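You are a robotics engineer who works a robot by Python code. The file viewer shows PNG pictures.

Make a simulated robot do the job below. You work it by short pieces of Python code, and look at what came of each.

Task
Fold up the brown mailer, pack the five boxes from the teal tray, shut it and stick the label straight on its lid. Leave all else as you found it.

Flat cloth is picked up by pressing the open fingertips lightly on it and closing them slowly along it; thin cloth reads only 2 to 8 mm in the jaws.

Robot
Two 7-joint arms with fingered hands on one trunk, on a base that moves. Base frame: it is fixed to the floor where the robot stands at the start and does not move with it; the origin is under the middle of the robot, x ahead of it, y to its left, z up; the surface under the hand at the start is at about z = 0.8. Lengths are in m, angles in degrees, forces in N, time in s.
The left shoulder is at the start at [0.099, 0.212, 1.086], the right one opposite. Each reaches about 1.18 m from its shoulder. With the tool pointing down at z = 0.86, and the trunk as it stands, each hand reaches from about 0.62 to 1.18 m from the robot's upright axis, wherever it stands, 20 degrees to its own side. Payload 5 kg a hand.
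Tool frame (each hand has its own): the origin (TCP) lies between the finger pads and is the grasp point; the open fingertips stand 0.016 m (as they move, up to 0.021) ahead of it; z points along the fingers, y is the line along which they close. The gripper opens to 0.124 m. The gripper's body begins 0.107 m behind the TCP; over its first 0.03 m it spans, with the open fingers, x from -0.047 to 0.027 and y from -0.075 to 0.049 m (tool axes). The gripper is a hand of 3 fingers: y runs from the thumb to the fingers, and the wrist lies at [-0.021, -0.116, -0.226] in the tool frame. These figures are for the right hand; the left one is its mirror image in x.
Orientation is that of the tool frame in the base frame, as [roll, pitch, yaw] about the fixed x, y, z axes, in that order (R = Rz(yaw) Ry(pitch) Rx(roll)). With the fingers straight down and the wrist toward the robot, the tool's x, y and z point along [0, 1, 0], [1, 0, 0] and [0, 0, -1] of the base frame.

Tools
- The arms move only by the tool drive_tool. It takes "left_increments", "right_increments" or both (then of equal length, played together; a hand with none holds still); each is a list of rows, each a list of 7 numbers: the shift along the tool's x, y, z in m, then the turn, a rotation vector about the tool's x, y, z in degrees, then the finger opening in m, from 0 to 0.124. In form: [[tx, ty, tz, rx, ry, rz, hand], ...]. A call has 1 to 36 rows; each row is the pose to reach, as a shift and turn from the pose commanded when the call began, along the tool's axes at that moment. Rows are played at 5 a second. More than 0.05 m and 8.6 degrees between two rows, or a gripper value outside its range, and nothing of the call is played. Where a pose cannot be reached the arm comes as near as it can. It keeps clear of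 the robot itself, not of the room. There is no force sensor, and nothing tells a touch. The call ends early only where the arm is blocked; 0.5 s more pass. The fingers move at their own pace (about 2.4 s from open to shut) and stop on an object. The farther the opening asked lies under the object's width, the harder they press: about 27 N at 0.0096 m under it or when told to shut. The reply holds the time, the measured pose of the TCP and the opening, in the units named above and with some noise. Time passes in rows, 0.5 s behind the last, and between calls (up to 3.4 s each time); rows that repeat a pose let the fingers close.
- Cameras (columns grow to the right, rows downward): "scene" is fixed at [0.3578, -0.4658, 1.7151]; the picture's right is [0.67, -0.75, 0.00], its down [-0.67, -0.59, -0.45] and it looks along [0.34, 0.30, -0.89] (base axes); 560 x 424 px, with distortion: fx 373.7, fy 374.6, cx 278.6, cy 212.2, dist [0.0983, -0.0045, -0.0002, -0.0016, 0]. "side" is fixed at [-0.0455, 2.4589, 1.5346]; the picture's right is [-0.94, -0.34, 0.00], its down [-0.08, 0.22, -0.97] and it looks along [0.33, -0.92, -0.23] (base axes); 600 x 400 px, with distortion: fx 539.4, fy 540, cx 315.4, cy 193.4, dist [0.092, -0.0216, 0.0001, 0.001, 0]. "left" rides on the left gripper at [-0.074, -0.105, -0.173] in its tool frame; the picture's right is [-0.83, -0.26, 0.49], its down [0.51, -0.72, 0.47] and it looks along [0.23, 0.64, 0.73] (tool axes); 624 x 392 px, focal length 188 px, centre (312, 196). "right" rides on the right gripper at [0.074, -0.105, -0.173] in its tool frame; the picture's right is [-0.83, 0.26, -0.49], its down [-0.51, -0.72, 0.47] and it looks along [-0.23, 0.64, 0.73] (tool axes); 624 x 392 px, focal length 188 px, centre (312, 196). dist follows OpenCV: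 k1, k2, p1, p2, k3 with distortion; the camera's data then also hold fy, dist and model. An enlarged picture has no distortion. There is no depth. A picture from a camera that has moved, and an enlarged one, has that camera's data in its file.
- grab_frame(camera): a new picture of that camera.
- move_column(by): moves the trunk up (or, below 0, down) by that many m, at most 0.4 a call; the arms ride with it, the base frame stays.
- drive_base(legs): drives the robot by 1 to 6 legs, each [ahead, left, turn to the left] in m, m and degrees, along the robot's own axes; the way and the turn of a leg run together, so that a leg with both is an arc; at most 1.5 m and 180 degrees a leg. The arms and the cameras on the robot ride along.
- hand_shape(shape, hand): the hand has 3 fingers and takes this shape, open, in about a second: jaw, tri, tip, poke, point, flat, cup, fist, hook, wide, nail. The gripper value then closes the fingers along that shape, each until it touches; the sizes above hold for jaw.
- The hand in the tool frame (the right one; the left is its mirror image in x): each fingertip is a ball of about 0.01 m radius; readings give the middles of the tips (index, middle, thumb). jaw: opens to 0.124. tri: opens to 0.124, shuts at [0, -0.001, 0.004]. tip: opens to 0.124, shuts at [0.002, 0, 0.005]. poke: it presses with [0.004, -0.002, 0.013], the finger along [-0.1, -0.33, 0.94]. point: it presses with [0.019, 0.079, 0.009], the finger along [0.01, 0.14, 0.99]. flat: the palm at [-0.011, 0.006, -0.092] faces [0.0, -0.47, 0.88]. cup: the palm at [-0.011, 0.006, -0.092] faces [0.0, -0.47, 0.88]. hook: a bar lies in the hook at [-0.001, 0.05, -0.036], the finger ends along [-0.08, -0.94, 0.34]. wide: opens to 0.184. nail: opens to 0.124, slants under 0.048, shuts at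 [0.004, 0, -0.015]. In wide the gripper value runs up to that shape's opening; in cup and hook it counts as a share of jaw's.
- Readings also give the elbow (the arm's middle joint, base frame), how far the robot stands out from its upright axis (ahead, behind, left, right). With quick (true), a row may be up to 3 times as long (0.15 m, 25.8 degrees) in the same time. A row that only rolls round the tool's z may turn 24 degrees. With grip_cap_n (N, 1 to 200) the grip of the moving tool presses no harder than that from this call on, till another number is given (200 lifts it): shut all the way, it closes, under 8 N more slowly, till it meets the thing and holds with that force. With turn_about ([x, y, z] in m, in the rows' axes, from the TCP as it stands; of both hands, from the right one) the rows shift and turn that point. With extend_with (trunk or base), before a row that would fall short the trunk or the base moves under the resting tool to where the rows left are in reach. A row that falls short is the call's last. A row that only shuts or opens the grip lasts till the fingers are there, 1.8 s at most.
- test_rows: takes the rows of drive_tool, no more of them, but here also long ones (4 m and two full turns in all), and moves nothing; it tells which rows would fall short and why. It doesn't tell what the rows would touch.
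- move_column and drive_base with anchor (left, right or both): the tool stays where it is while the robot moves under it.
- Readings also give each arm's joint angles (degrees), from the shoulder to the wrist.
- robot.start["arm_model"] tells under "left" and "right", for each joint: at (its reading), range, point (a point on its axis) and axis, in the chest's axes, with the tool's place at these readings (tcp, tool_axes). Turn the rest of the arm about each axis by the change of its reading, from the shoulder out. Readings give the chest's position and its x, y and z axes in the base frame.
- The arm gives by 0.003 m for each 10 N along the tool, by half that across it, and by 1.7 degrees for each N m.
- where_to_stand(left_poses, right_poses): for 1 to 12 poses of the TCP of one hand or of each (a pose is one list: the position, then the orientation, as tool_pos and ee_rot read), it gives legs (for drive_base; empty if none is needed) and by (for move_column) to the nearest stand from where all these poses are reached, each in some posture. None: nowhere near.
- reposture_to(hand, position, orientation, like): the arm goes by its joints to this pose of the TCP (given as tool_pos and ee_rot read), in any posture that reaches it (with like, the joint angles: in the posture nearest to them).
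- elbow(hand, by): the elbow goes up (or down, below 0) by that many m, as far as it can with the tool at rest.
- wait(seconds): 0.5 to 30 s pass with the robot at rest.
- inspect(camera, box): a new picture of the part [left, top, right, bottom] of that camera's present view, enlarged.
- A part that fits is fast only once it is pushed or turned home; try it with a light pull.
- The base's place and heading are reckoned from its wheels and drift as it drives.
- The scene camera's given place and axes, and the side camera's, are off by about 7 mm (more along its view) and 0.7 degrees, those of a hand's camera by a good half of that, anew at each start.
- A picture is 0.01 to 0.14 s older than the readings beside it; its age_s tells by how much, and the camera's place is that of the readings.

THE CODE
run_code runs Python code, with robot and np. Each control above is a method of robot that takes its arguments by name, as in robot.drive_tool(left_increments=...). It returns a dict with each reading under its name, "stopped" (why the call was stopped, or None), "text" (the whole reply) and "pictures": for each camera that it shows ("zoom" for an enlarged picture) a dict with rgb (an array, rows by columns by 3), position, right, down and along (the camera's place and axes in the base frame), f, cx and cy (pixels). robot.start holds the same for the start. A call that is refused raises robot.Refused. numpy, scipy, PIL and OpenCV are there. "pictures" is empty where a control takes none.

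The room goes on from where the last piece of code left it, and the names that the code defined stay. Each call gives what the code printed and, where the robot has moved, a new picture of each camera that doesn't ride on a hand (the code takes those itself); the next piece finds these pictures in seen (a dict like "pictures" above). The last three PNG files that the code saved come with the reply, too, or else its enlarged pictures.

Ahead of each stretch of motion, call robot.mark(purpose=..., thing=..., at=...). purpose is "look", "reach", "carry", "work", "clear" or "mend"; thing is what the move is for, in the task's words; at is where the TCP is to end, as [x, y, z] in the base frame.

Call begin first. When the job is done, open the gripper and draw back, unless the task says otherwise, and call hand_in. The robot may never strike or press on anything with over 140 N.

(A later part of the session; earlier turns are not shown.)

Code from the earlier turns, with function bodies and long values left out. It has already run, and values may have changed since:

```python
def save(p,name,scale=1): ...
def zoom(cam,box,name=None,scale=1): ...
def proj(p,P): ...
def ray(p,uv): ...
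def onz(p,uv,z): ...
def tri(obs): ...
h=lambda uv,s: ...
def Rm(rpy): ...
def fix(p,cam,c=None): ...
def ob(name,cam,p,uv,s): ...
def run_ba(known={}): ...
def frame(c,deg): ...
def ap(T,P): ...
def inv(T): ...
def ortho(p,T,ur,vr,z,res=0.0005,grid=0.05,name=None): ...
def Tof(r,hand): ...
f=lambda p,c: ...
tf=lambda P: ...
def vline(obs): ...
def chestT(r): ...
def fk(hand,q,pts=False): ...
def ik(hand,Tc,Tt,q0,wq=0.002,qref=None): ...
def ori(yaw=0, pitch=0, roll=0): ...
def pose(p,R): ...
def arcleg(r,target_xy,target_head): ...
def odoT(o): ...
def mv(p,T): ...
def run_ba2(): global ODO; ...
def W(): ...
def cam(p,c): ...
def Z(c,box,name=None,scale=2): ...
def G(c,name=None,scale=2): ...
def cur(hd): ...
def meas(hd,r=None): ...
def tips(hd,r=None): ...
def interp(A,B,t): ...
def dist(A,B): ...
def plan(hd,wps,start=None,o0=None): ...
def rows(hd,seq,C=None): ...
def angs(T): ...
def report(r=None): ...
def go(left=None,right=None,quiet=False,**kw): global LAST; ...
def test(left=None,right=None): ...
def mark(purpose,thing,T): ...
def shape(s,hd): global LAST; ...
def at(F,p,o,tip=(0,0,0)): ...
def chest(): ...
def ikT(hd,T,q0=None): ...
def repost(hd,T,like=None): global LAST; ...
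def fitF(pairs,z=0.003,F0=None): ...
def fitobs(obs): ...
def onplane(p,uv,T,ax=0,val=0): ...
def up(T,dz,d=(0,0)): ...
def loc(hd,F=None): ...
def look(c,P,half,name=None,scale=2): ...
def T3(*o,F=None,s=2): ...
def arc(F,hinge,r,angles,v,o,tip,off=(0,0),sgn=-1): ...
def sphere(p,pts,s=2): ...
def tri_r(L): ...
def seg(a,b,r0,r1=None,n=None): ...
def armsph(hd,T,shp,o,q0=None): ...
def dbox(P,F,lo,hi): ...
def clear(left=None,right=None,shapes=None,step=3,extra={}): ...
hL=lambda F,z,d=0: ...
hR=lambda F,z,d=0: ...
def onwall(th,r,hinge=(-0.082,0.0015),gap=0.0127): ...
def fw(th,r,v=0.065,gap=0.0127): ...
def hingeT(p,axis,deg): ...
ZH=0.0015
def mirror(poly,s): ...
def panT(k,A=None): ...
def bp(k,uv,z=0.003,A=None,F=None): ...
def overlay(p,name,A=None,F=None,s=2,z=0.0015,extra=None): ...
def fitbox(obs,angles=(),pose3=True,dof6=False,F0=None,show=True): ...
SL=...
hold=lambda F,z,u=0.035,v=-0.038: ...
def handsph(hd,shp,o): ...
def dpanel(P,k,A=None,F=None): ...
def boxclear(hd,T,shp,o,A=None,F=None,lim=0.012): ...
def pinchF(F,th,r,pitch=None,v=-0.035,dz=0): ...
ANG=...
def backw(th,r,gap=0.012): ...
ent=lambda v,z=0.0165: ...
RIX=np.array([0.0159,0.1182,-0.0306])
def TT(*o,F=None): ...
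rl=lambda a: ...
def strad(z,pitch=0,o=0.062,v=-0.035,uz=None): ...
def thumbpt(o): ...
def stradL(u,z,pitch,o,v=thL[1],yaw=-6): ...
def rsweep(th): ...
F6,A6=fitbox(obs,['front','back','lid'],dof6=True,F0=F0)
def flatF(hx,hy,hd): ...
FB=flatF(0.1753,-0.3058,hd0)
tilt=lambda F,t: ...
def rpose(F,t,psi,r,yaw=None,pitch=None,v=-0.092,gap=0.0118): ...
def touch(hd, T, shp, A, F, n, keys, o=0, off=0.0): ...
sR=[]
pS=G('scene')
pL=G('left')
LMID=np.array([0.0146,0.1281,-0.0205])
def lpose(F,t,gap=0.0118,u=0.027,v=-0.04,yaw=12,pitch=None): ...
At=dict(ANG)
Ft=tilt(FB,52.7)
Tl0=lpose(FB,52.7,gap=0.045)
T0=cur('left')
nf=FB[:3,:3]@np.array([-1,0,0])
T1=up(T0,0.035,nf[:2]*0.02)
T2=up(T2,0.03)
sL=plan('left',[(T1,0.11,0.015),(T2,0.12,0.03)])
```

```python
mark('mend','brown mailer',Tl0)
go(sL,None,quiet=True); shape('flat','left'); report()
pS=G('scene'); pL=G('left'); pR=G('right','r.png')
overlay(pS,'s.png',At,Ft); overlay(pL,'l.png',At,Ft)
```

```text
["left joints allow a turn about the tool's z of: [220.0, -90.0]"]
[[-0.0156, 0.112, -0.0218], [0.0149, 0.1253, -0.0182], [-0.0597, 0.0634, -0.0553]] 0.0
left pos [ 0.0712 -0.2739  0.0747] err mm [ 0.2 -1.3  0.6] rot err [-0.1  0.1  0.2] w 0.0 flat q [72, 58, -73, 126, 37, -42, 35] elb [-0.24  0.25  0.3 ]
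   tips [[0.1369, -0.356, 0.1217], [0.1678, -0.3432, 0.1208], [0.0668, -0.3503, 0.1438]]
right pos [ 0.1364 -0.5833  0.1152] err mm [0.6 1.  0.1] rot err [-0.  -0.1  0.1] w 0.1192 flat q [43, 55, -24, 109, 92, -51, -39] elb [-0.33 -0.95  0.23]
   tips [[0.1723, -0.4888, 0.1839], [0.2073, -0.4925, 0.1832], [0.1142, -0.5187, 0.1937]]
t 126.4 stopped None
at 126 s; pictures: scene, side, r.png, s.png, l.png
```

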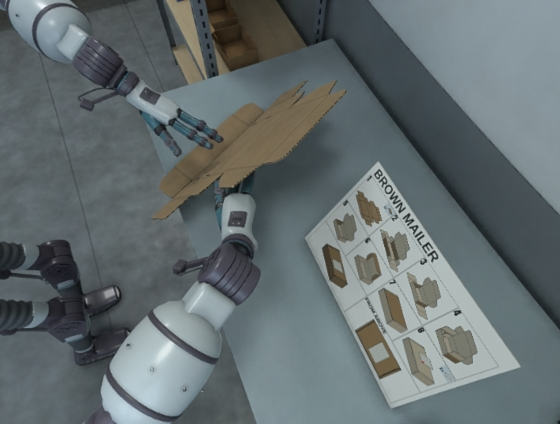

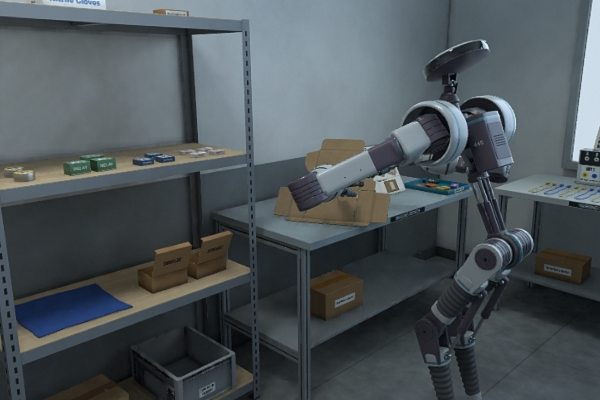

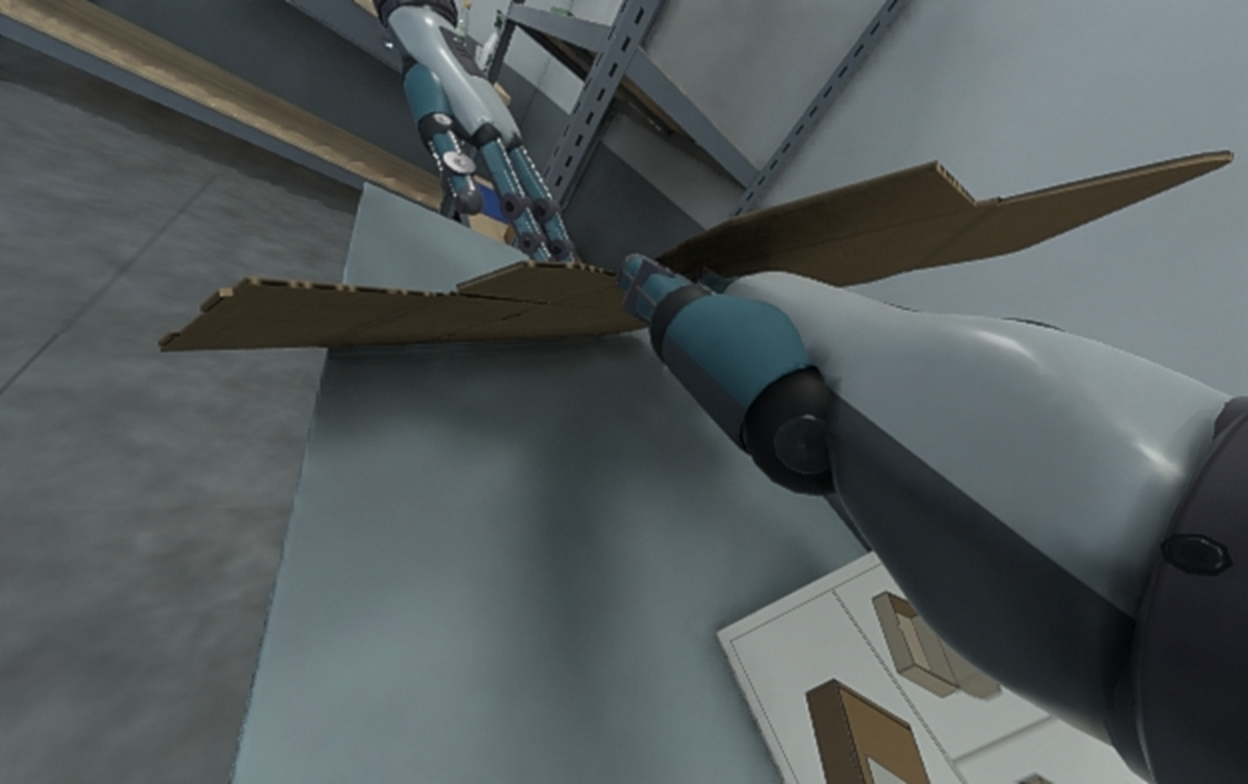

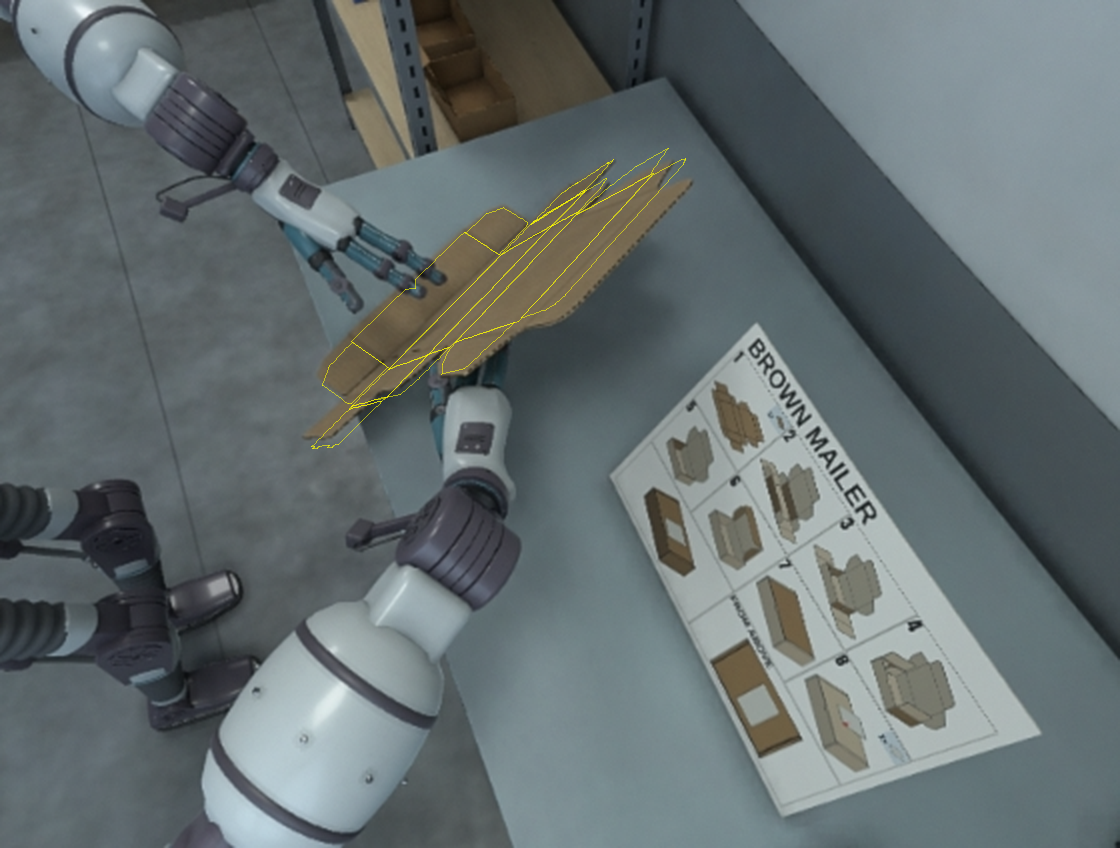

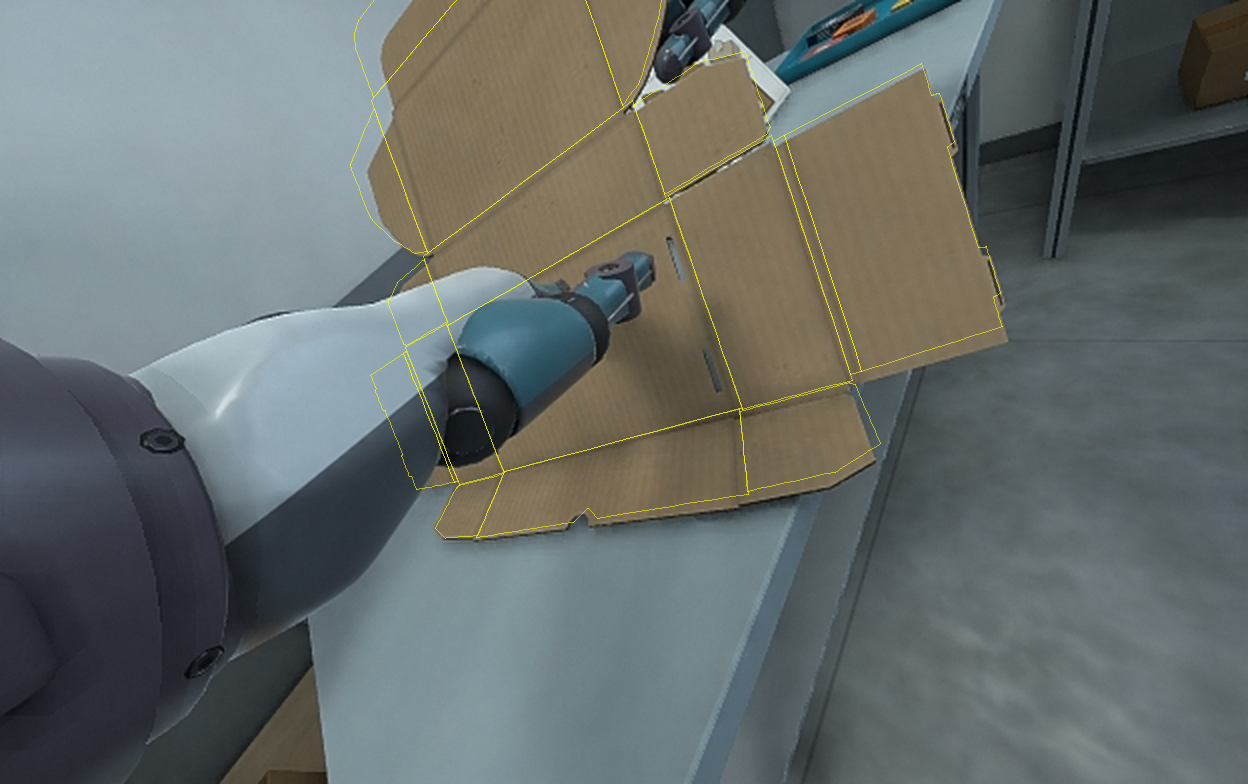

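```python
print(SL)
ANG.update(front=55,back=0,lid=0)
obs=[('innerR',(-0.0755,-0.279),pL,(1007,341),2),('innerR',(0.0755,-0.279),pL,(924,69),2),('front',(-0.154,-0.126),pL,(738,506),2),('front',(-0.144,0),pL,(584,513),2),('front',(-0.154,0.126),pL,(476,539),2),
('base',(-0.027,-0.1218),pL,(706,349),2),('base',(-0.06,-0.1218),pL,(718,391),2),('base',(0.06,-0.1218),pL,(670,237),2),('base',(0.027,-0.1218),pL,(679,278),2),('lid',(0.155,-0.119),pL,(627,110),2),('lid',(0.155,0.119),pL,(427,256),2),('lid',(0.313,0.116),pL,(393,108),2),
('innerR',(-0.0755,-0.279),pS,(304,437),2),('dustL',(0.285,0.1805),pS,(692,180),2),('innerR',(-0.0755,-0.279),pR,(162,350),2)]
F6,A6=fitbox(obs,('front','back','lid'),dof6=True,F0=Ft)
print(ap(F6,[[-0.082,0.126,0],[-0.082,0,0],[-0.082,-0.126,0]]))
overlay(pS,'s.png',A6,F6); overlay(pL,'l.png',A6,F6)
print(loc('right',F6))
```

```text
{'L1a': (-0.06, 0.1218), 'L1b': (-0.0267, 0.1218), 'L2a': (0.0267, 0.1218), 'L2b': (0.06, 0.1218), 'R1a': (-0.06, -0.1218), 'R1b': (-0.0267, -0.1218), 'R2a': (0.0267, -0.1218), 'R2b': (0.06, -0.1218)}
pose [ 0.2032 -0.3488  0.0634] [ -1.1 -50.1 -62.5] {'front': np.float64(47.3), 'back': np.float64(2.4), 'lid': np.float64(-9.5)} res mm [ 0.8  0.5  1.5  1.1  2.2  1.9  1.1  2.1  2.3  2.4  6.6 11.4  1.9 13.7  4.8]
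[[ 0.2916 -0.2457 -0.0011]
 [ 0.1789 -0.3021  0.0005]
 [ 0.0663 -0.3585  0.002 ]]
[[ 0.163  -0.0918 -0.0089]
 [ 0.1749 -0.0621 -0.0237]
 [ 0.1704 -0.1572 -0.0037]]
at 126 s; pictures: s.png, l.png
```

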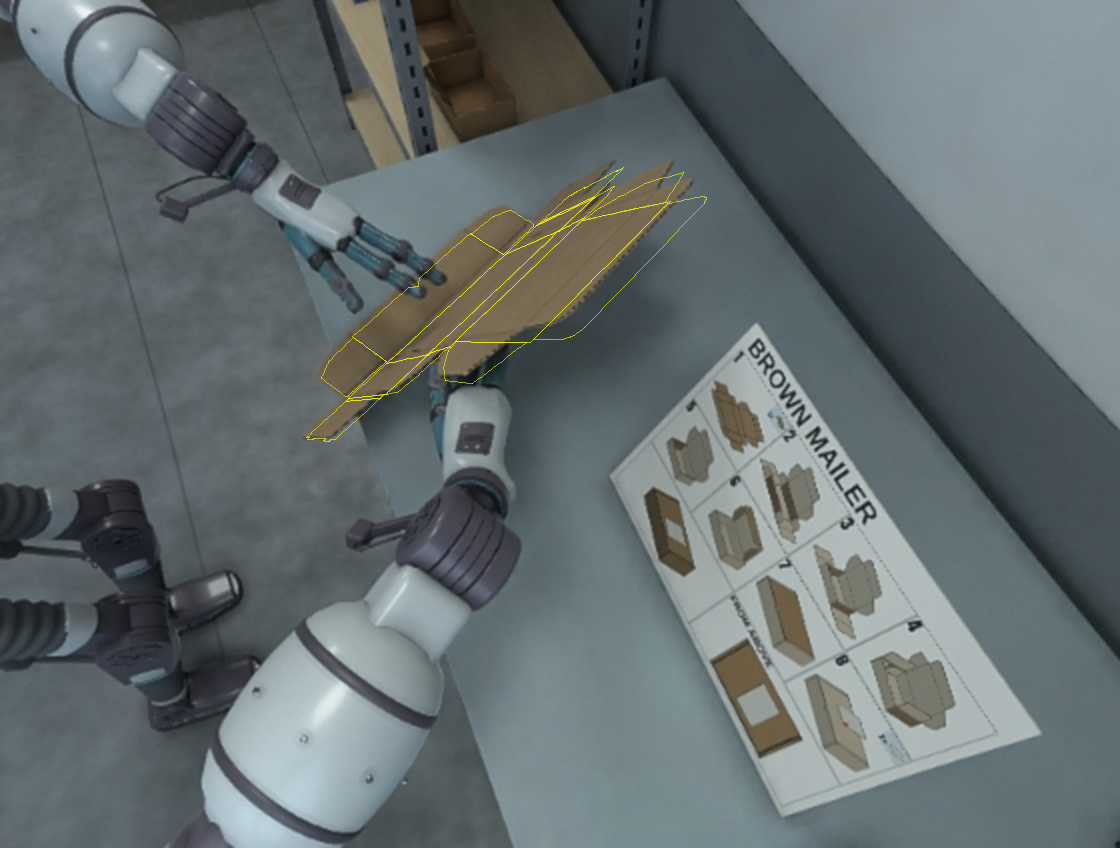

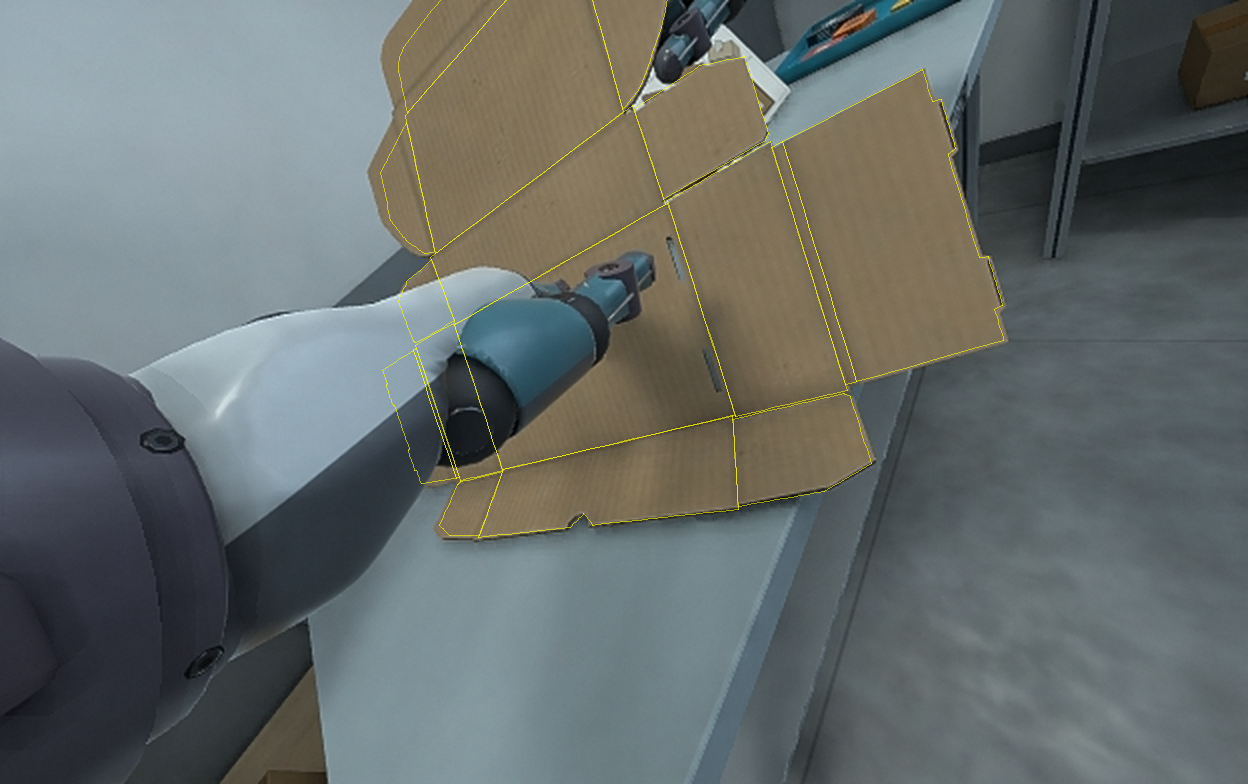

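```python
obs[13]=('dustL',(0.285,0.1805),pS,(673,161),2)
obs+= [('innerL',(0.0755,0.279),pS,(612,161),2),('efL',(-0.136,0.202),pS,(500,206),2)]
F6,A6=fitbox(obs,('front','back','lid'),dof6=True,F0=Ft)
print(ap(F6,[[-0.082,0.126,0],[-0.082,0,0],[-0.082,-0.126,0]]))
overlay(pS,'s.png',A6,F6); overlay(pL,'l.png',A6,F6)
print(loc('right',F6))
look('side',ap(F6,(-0.1,0,0)),0.25,'z.png')
```

```text
pose [ 0.1977 -0.3436  0.0656] [ -0.3 -51.6 -61.8] {'front': np.float64(52.6), 'back': np.float64(-2.0), 'lid': np.float64(-4.0)} res mm [2.  2.5 3.1 2.9 4.4 1.1 2.7 2.  3.5 1.8 1.2 3.3 3.  1.  1.4 3.2 5.4]
[[ 0.2849 -0.2397  0.0008]
 [ 0.1736 -0.2987  0.0013]
 [ 0.0623 -0.3578  0.0018]]
[[ 0.1648 -0.0909 -0.0179]
 [ 0.1765 -0.0617 -0.0338]
 [ 0.1718 -0.1562 -0.0114]]
at 126 s; pictures: s.png, l.png, z.png
```

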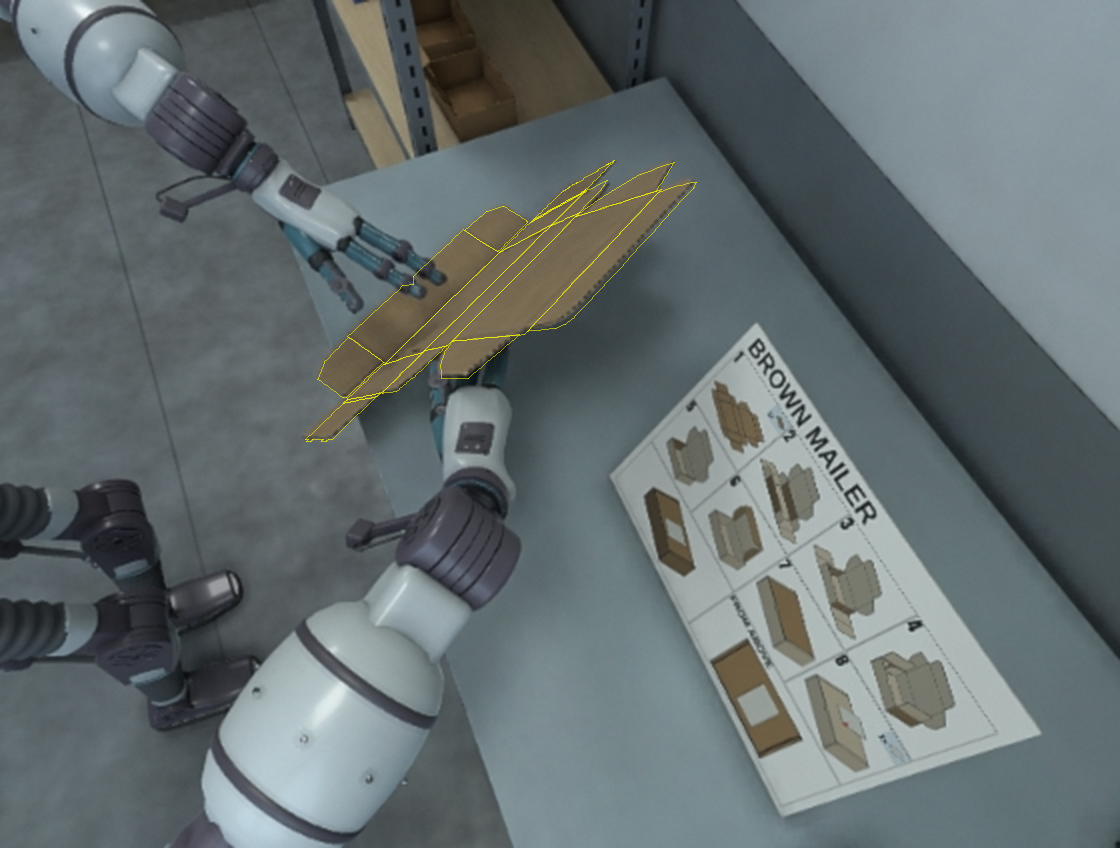

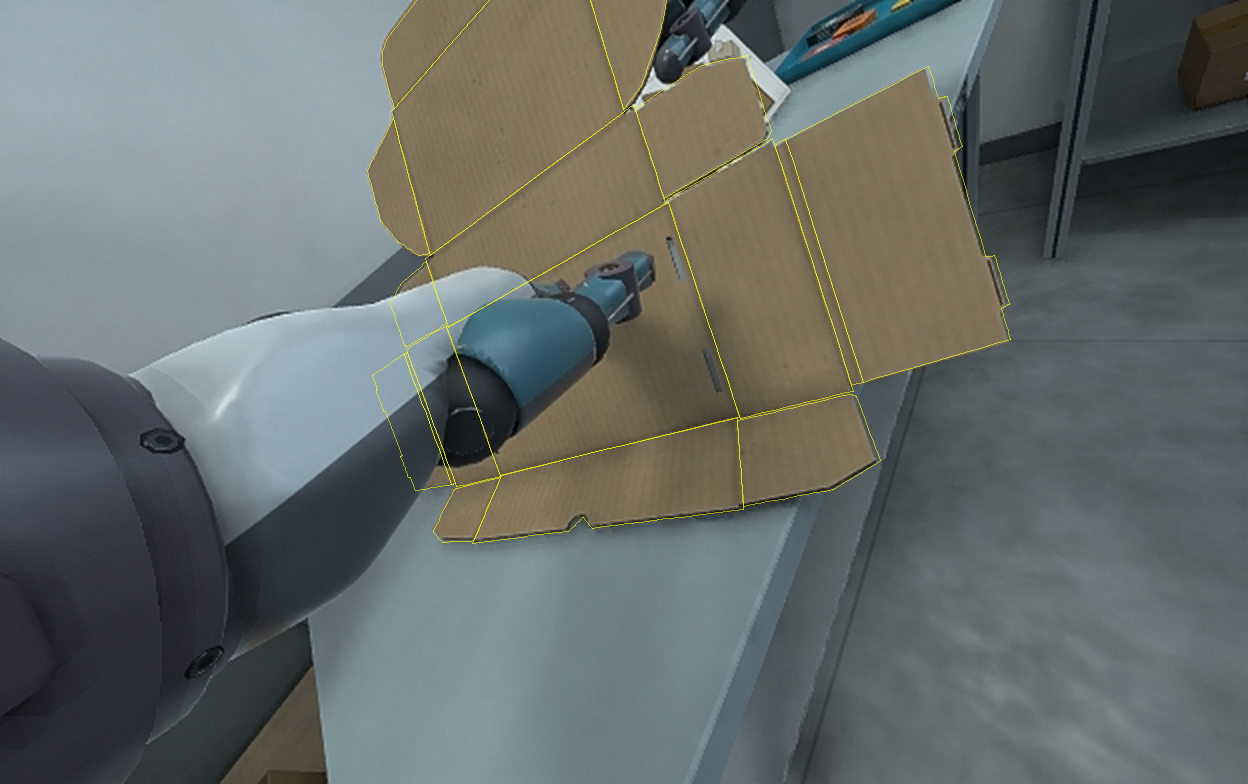

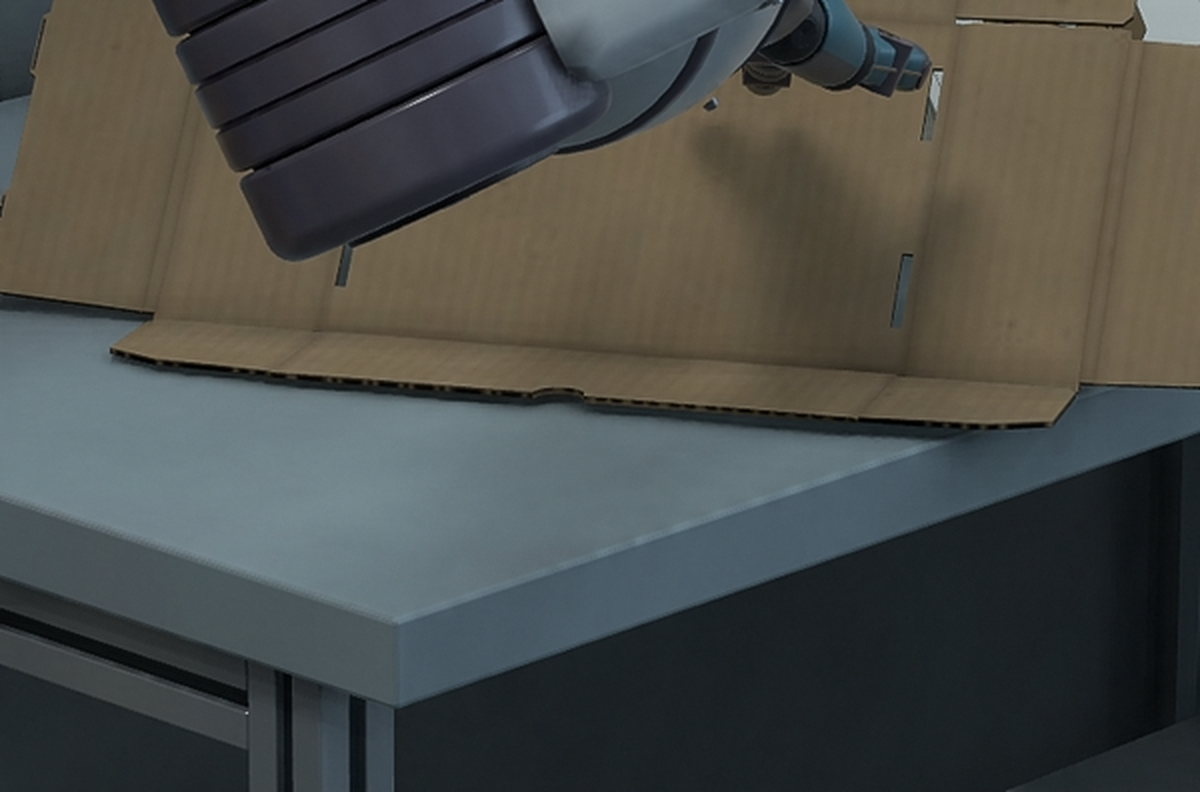

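```python
Z('scene',[340,175,420,275],'z1.png',2); Z('scene',[305,200,405,300],'z2.png',2); Z('scene',[400,270,500,390],'z3.png',2)
```

```text
at 126 s; pictures: z1.png, z2.png, z3.png
```

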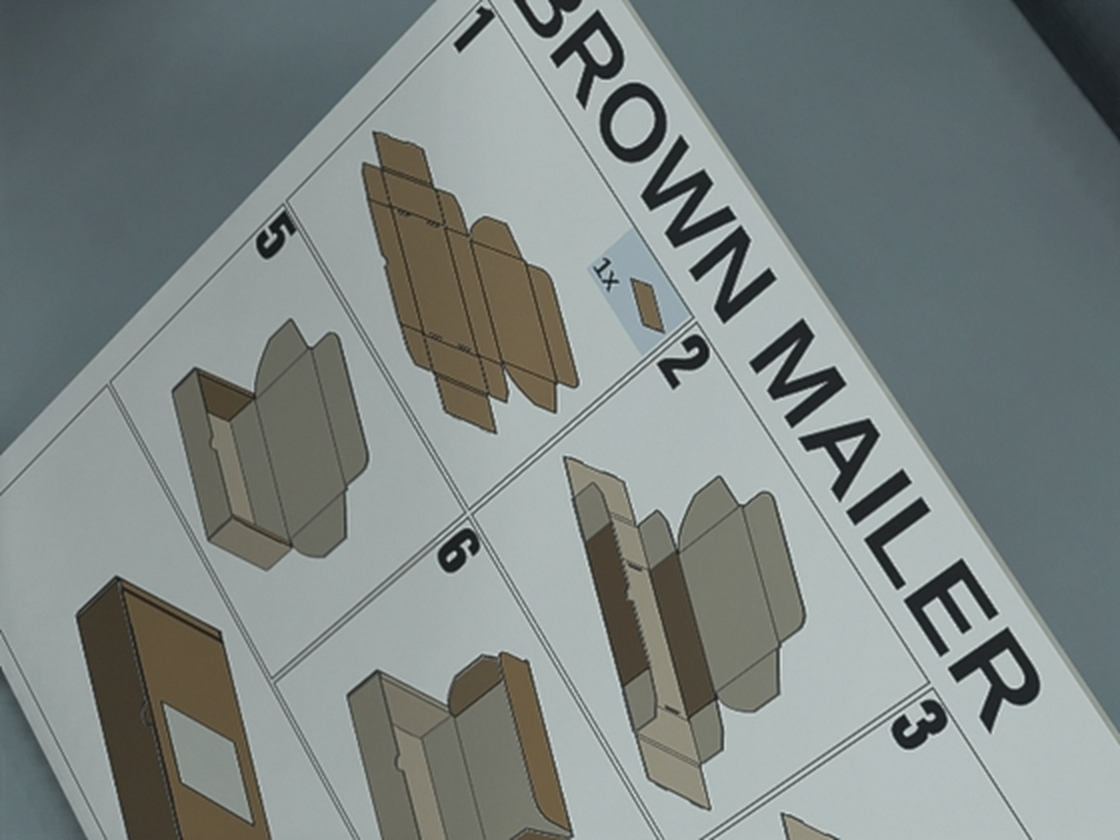

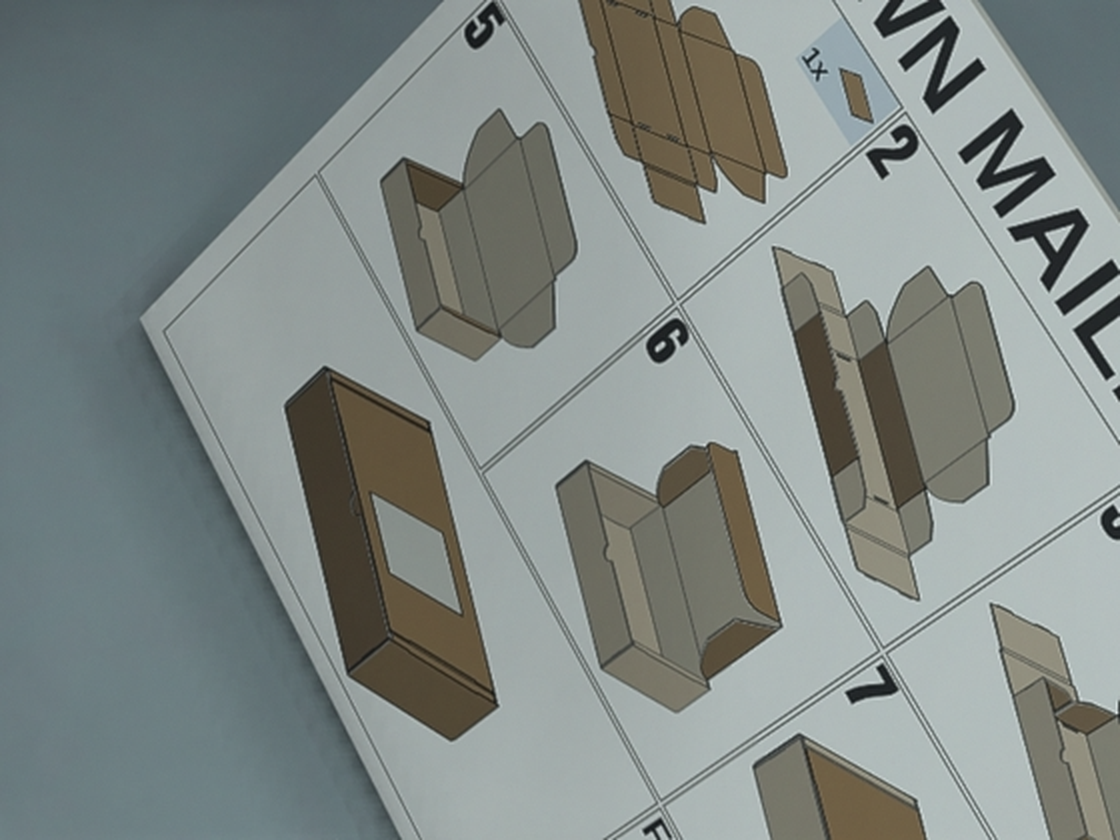

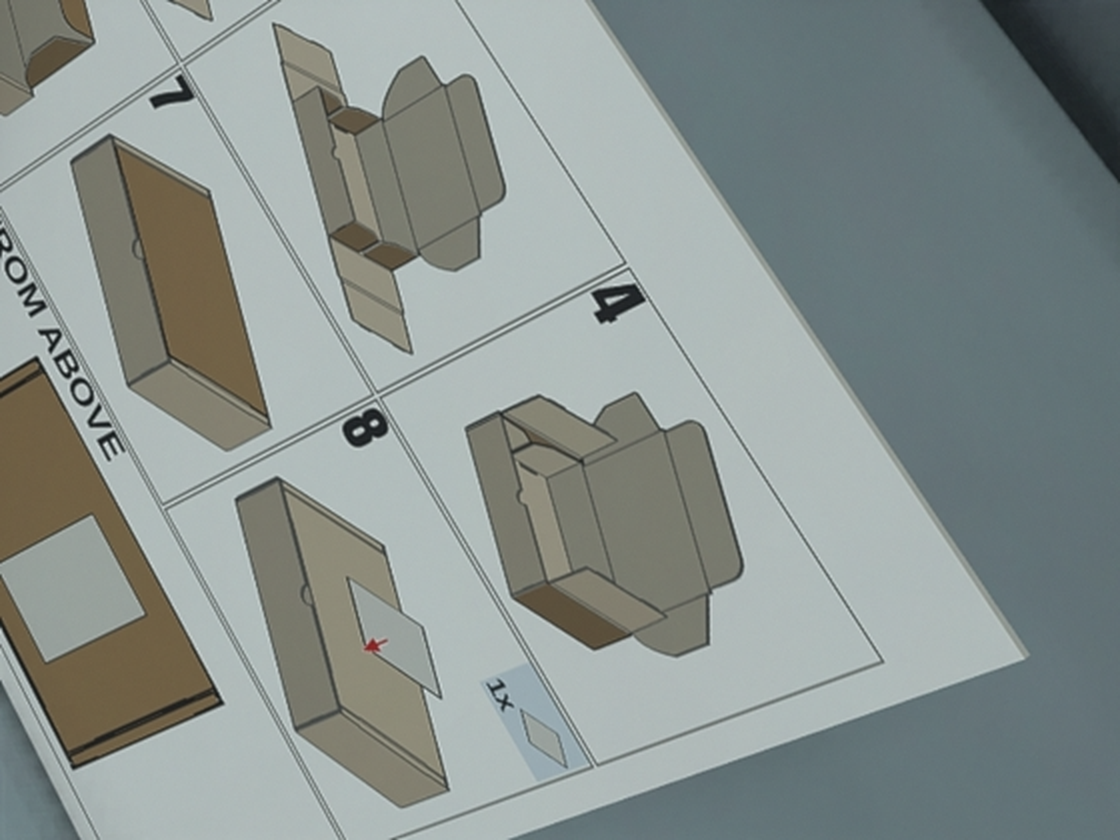

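```python
FB=flatF(0.175,-0.300,-62); t0=51.5
hb=ap(hingeT((-0.082,0,0),(0,-1,0),t0),[0.081,0,ZH]); q=ap(inv(FB),ap(cur('right'),RIX)); d=q-hb
rho=np.hypot(d[0],d[2]); r0=np.sqrt(rho**2-0.0118**2); psi0=np.degrees(np.arctan2(d[2],d[0])+np.arctan2(0.0118,r0)); print(r0,psi0,q, angs(inv(FB)@cur('right')))
def rr(psi): return r0-0.0105*np.radians(psi-psi0)
for t,psi in [(51.5,psi0),(40,52),(25,58),(10,66),(0,75),(0,90),(0,105),(0,120),(0,135),(0,142)]:
    A=dict(ANG);A.update(front=55,back=psi-t,lid=0)
    TR=rpose(FB,t,psi,rr(psi),v=q[1]); TL=lpose(FB,t,u=0.022)
    print(t,round(psi),'R',boxclear('right',TR,'flat',0,A,tilt(FB,t),0.01),'\n     L',boxclear('left',TL,'flat',0,A,tilt(FB,t),0.02))
```

```text
0.08675837948411287 48.30358535520379 [ 0.0848 -0.0914  0.1854] z[-0.18  0.3  -0.94] y[-0.49  0.8   0.35]
51.5 48 R {'back': (4, (17, 118, -28)), 'lid': (0, (17, 118, -28)), 'ebR': (4, (59, 65, -56)), 'dustR': (6, (59, 65, -56))} 
     L {'base': (0, (15, 128, -21))}
40 52 R {'back': (4, (17, 118, -28)), 'lid': (0, (17, 118, -28)), 'ebR': (4, (59, 65, -56)), 'dustR': (6, (59, 65, -56))} 
     L {'base': (0, (15, 128, -21))}
25 58 R {'back': (3, (17, 118, -28)), 'lid': (0, (17, 118, -28)), 'ebR': (5, (59, 65, -56)), 'dustR': (6, (59, 65, -56))} 
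     L {'base': (0, (15, 128, -21))}
10 66 R {'back': (2, (17, 118, -28)), 'lid': (0, (17, 118, -28)), 'ebR': (6, (59, 65, -56)), 'dustR': (5, (59, 65, -56))} 
     L {'base': (0, (15, 128, -21))}
0 75 R {'back': (1, (17, 118, -28)), 'lid': (-1, (17, 118, -28)), 'ebR': (7, (59, 65, -56)), 'dustR': (5, (59, 65, -56))} 
     L {'base': (0, (15, 128, -21)), 'front': (18, (-25, -14, -102))}
0 90 R {'back': (-1, (17, 118, -28)), 'lid': (-1, (17, 118, -28)), 'ebR': (7, (59, 65, -56)), 'dustR': (6, (59, 65, -56))} 
     L {'base': (0, (15, 128, -21)), 'front': (18, (-25, -14, -102))}
0 105 R {'back': (-2, (17, 118, -28)), 'lid': (-2, (17, 118, -28)), 'ebR': (8, (59, 65, -56)), 'dustR': (7, (59, 65, -56))} 
     L {'base': (0, (15, 128, -21)), 'front': (18, (-25, -14, -102))}
0 120 R {'back': (-2, (17, 118, -28)), 'lid': (-2, (17, 118, -28)), 'ebR': (9, (59, 65, -56)), 'dustR': (10, (59, 65, -56))} 
     L {'base': (0, (15, 128, -21)), 'front': (18, (-25, -14, -102))}
0 135 R {'back': (-2, (17, 118, -28)), 'lid': (-2, (17, 118, -28)), 'dustR': (7, (59, 65, -56))} 
     L {'base': (0, (15, 128, -21)), 'front': (18, (-25, -14, -102)), 'back': (18, (-17, 118, -28)), 'tuck': (16, (0, -116, -226))}
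0 142 R {'back': (-2, (17, 118, -28)), 'lid': (-1, (17, 118, -28)), 'dustR': (7, (59, 65, -56))} 
     L {'base': (0, (15, 128, -21)), 'front': (18, (-25, -14, -102)), 'back': (11, (-17, 118, -28)), 'lid': (9, (-11, 30, -90)), 'tuck': (-10, (0, -80, -178)), 'dustR': (14, (-59, 65, -56))}
at 126 s; pictures: none, as the robot has not moved
```

```python
UL=0.0; vR=q[1]
def lp(t,gap=0.0118): return lpose(FB,t,gap=gap,u=UL,pitch=6+t*0.38)
for t,psi in [(51.5,psi0),(0,90),(0,143)]:
    A=dict(ANG);A.update(front=55,back=psi-t,lid=0)
    print(t,round(psi),'L',boxclear('left',lp(t),'flat',0,A,tilt(FB,t),0.02))
s1=plan('left',[(lp(t0,0.03),0.124,0.018),(lp(t0,0.0125),0.124,0.008)])
A=dict(ANG);A.update(front=55,back=-2,lid=0)
print([boxclear('left',T,'flat',0,A,tilt(FB,t0),0.012) for T,o in s1])
ss=np.linspace(0,1,15)[1:]; ss=0.5*ss+0.5*(3*ss**2-2*ss**3)
s2L=[(lp(t0*(1-s),0.0118-0.0035*s**3),0.124) for s in ss]
s2R=[(rpose(FB,t0*(1-s),psi0+(80-psi0)*s**1.5,rr(psi0+(80-psi0)*s**1.5),v=vR),0.124) for s in ss]
sL=s1+s2L; sR=[(cur('right'),0.124)]*len(s1)+s2R
print(len(sL)); clear(sL,sR); test(sL,sR)
```

```text
51.5 48 L {'base': (0, (15, 128, -21))}
0 90 L {'base': (0, (15, 128, -21)), 'front': (-4, (-31, 0, -94)), 'efR': (2, (-35, 8, -91))}
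0 143 L {'base': (0, (15, 128, -21)), 'front': (-4, (-31, 0, -94)), 'efR': (2, (-35, 8, -91))}
[{}, {}, {}, {}, {}, {'base': (4, (15, 128, -21))}, {'base': (1, (15, 128, -21))}]
21
clear: {('left', 'table(hand)'): (-0.001, 20), ('right', 'table(hand)'): (0.062, 20)} ik err 0.0 {'left': [66, 48, -72, 114, 43, -44, 18], 'right': [38, 47, -20, 99, 90, -55, -52]}
left_increments 21 every row is in reach
left fingertips at the last pose, as now bent (base frame): [[0.686, 0.019, 0.81], [0.719, 0.014, 0.807], [0.629, 0.057, 0.838]]
right_increments 21 every row is in reach
right fingertips at the last pose, as now bent (base frame): [[0.674, -0.098, 0.878], [0.704, -0.115, 0.877], [0.608, -0.103, 0.889]]
at 126 s; pictures: scene, side
```

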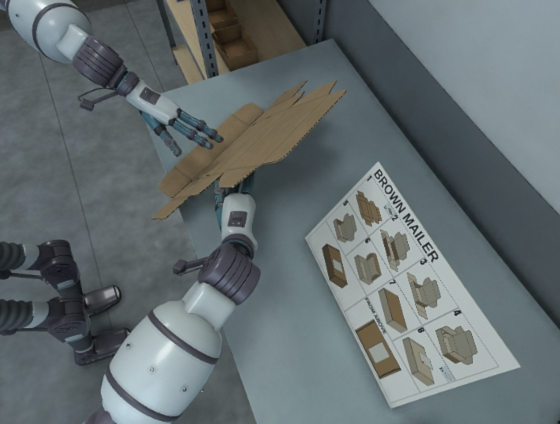

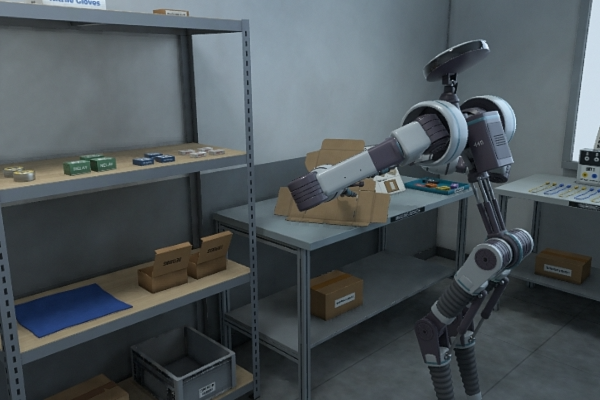

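```python
for UL_,pf_,rl_ in [(0.0,0,0),(0.005,-2,0),(0.01,0,0),(0.012,2,0),(0.0,2,10),(0.0,2,-10),(0.005,4,12),(0.005,4,-12)]:
    T=at(FB,(UL_,-0.03,0.0098),(8,pf_,rl_),LMID)
    A=dict(ANG);A.update(front=56,back=141,lid=0)
    print(UL_,pf_,rl_,boxclear('left',T,'flat',0,A,FB,0.02))
```

```text
0.0 0 0 {'base': (-4, (15, 128, -21)), 'front': (5, (-35, 8, -91)), 'tuck': (19, (0, -80, -178))}
0.005 -2 0 {'base': (-4, (15, 128, -21)), 'front': (11, (-31, 0, -94)), 'tuck': (7, (0, -80, -178))}
0.01 0 0 {'base': (-4, (15, 128, -21)), 'front': (8, (-31, 0, -94)), 'tuck': (10, (0, -80, -178))}
0.012 2 0 {'base': (-4, (15, 128, -21)), 'front': (4, (-28, -7, -98)), 'tuck': (17, (0, -116, -226))}
0.0 2 10 {'base': (-4, (15, 128, -21)), 'front': (-8, (-31, 0, -94)), 'efR': (5, (-35, 8, -91)), 'sideR': (18, (-59, 65, -56))}
0.0 2 -10 {'base': (-4, (15, 128, -21)), 'front': (1, (17, 20, -96))}
0.005 4 12 {'base': (-4, (15, 128, -21)), 'front': (-12, (-31, 0, -94)), 'efR': (2, (-31, 0, -94)), 'sideR': (13, (-59, 65, -56))}
0.005 4 -12 {'base': (-4, (15, 128, -21)), 'front': (-1, (17, 10, -103))}
at 126 s; pictures: none, as the robot has not moved
```

```python
UL=0.003
def lp(t,gap=0.0118): return lpose(FB,t,gap=gap,u=UL,v=-0.03,yaw=8,pitch=-1+t*0.45)
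s1=plan('left',[(lp(t0,0.03),0.124,0.018),(lp(t0,0.0125),0.124,0.008)])
s2L=[(lp(t0*(1-s),0.0118-0.0035*s**3),0.124) for s in ss]
sL=s1+s2L; sR=[(cur('right'),0.124)]*len(s1)+s2R
clear(sL,sR)
mark('work','brown mailer back wall',sR[-1][0])
go(sL,sR)
ANG.update(front=55,back=80,lid=0); BX=FB.copy()
pS=G('scene'); pL=G('left'); pR=G('right')
overlay(pS,'s.png'); overlay(pL,'l.png'); overlay(pR,'r.png')
```

```text
clear: {('left', 'table(hand)'): (-0.001, 20), ('right', 'table(hand)'): (0.062, 20)} ik err 0.0 {'left': [71, 46, -72, 111, 54, -52, 9], 'right': [38, 47, -20, 99, 90, -55, -52]}
["left joints allow a turn about the tool's z of: [190.0, -100.0]", "right joints allow a turn about the tool's z of: [140.0, -150.0]"]
left pos [ 0.1026 -0.2925 -0.004 ] err mm [1.5 1.3 4.5] rot err [-1.7 -1.4  0.3] w 0.0 flat q [84, 48, -88, 112, 54, -42, 17] elb [-0.16  0.19  0.32]
   tips [[0.1572, -0.3937, 0.0244], [0.1912, -0.3883, 0.0212], [0.101, -0.3772, 0.0553]]
right pos [ 0.1462 -0.6085  0.0113] err mm [-0.9 -1.6 -1.6] rot err [ 0.1  0.3 -0.6] w 0.0 flat q [40, 51, -26, 99, 93, -50, -51] elb [-0.34 -0.93  0.2 ]
   tips [[0.1823, -0.5116, 0.0725], [0.2176, -0.5146, 0.0743], [0.1237, -0.5415, 0.0886]]
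t 131.1 stopped None
at 131 s; pictures: scene, side, s.png, l.png, r.png
```

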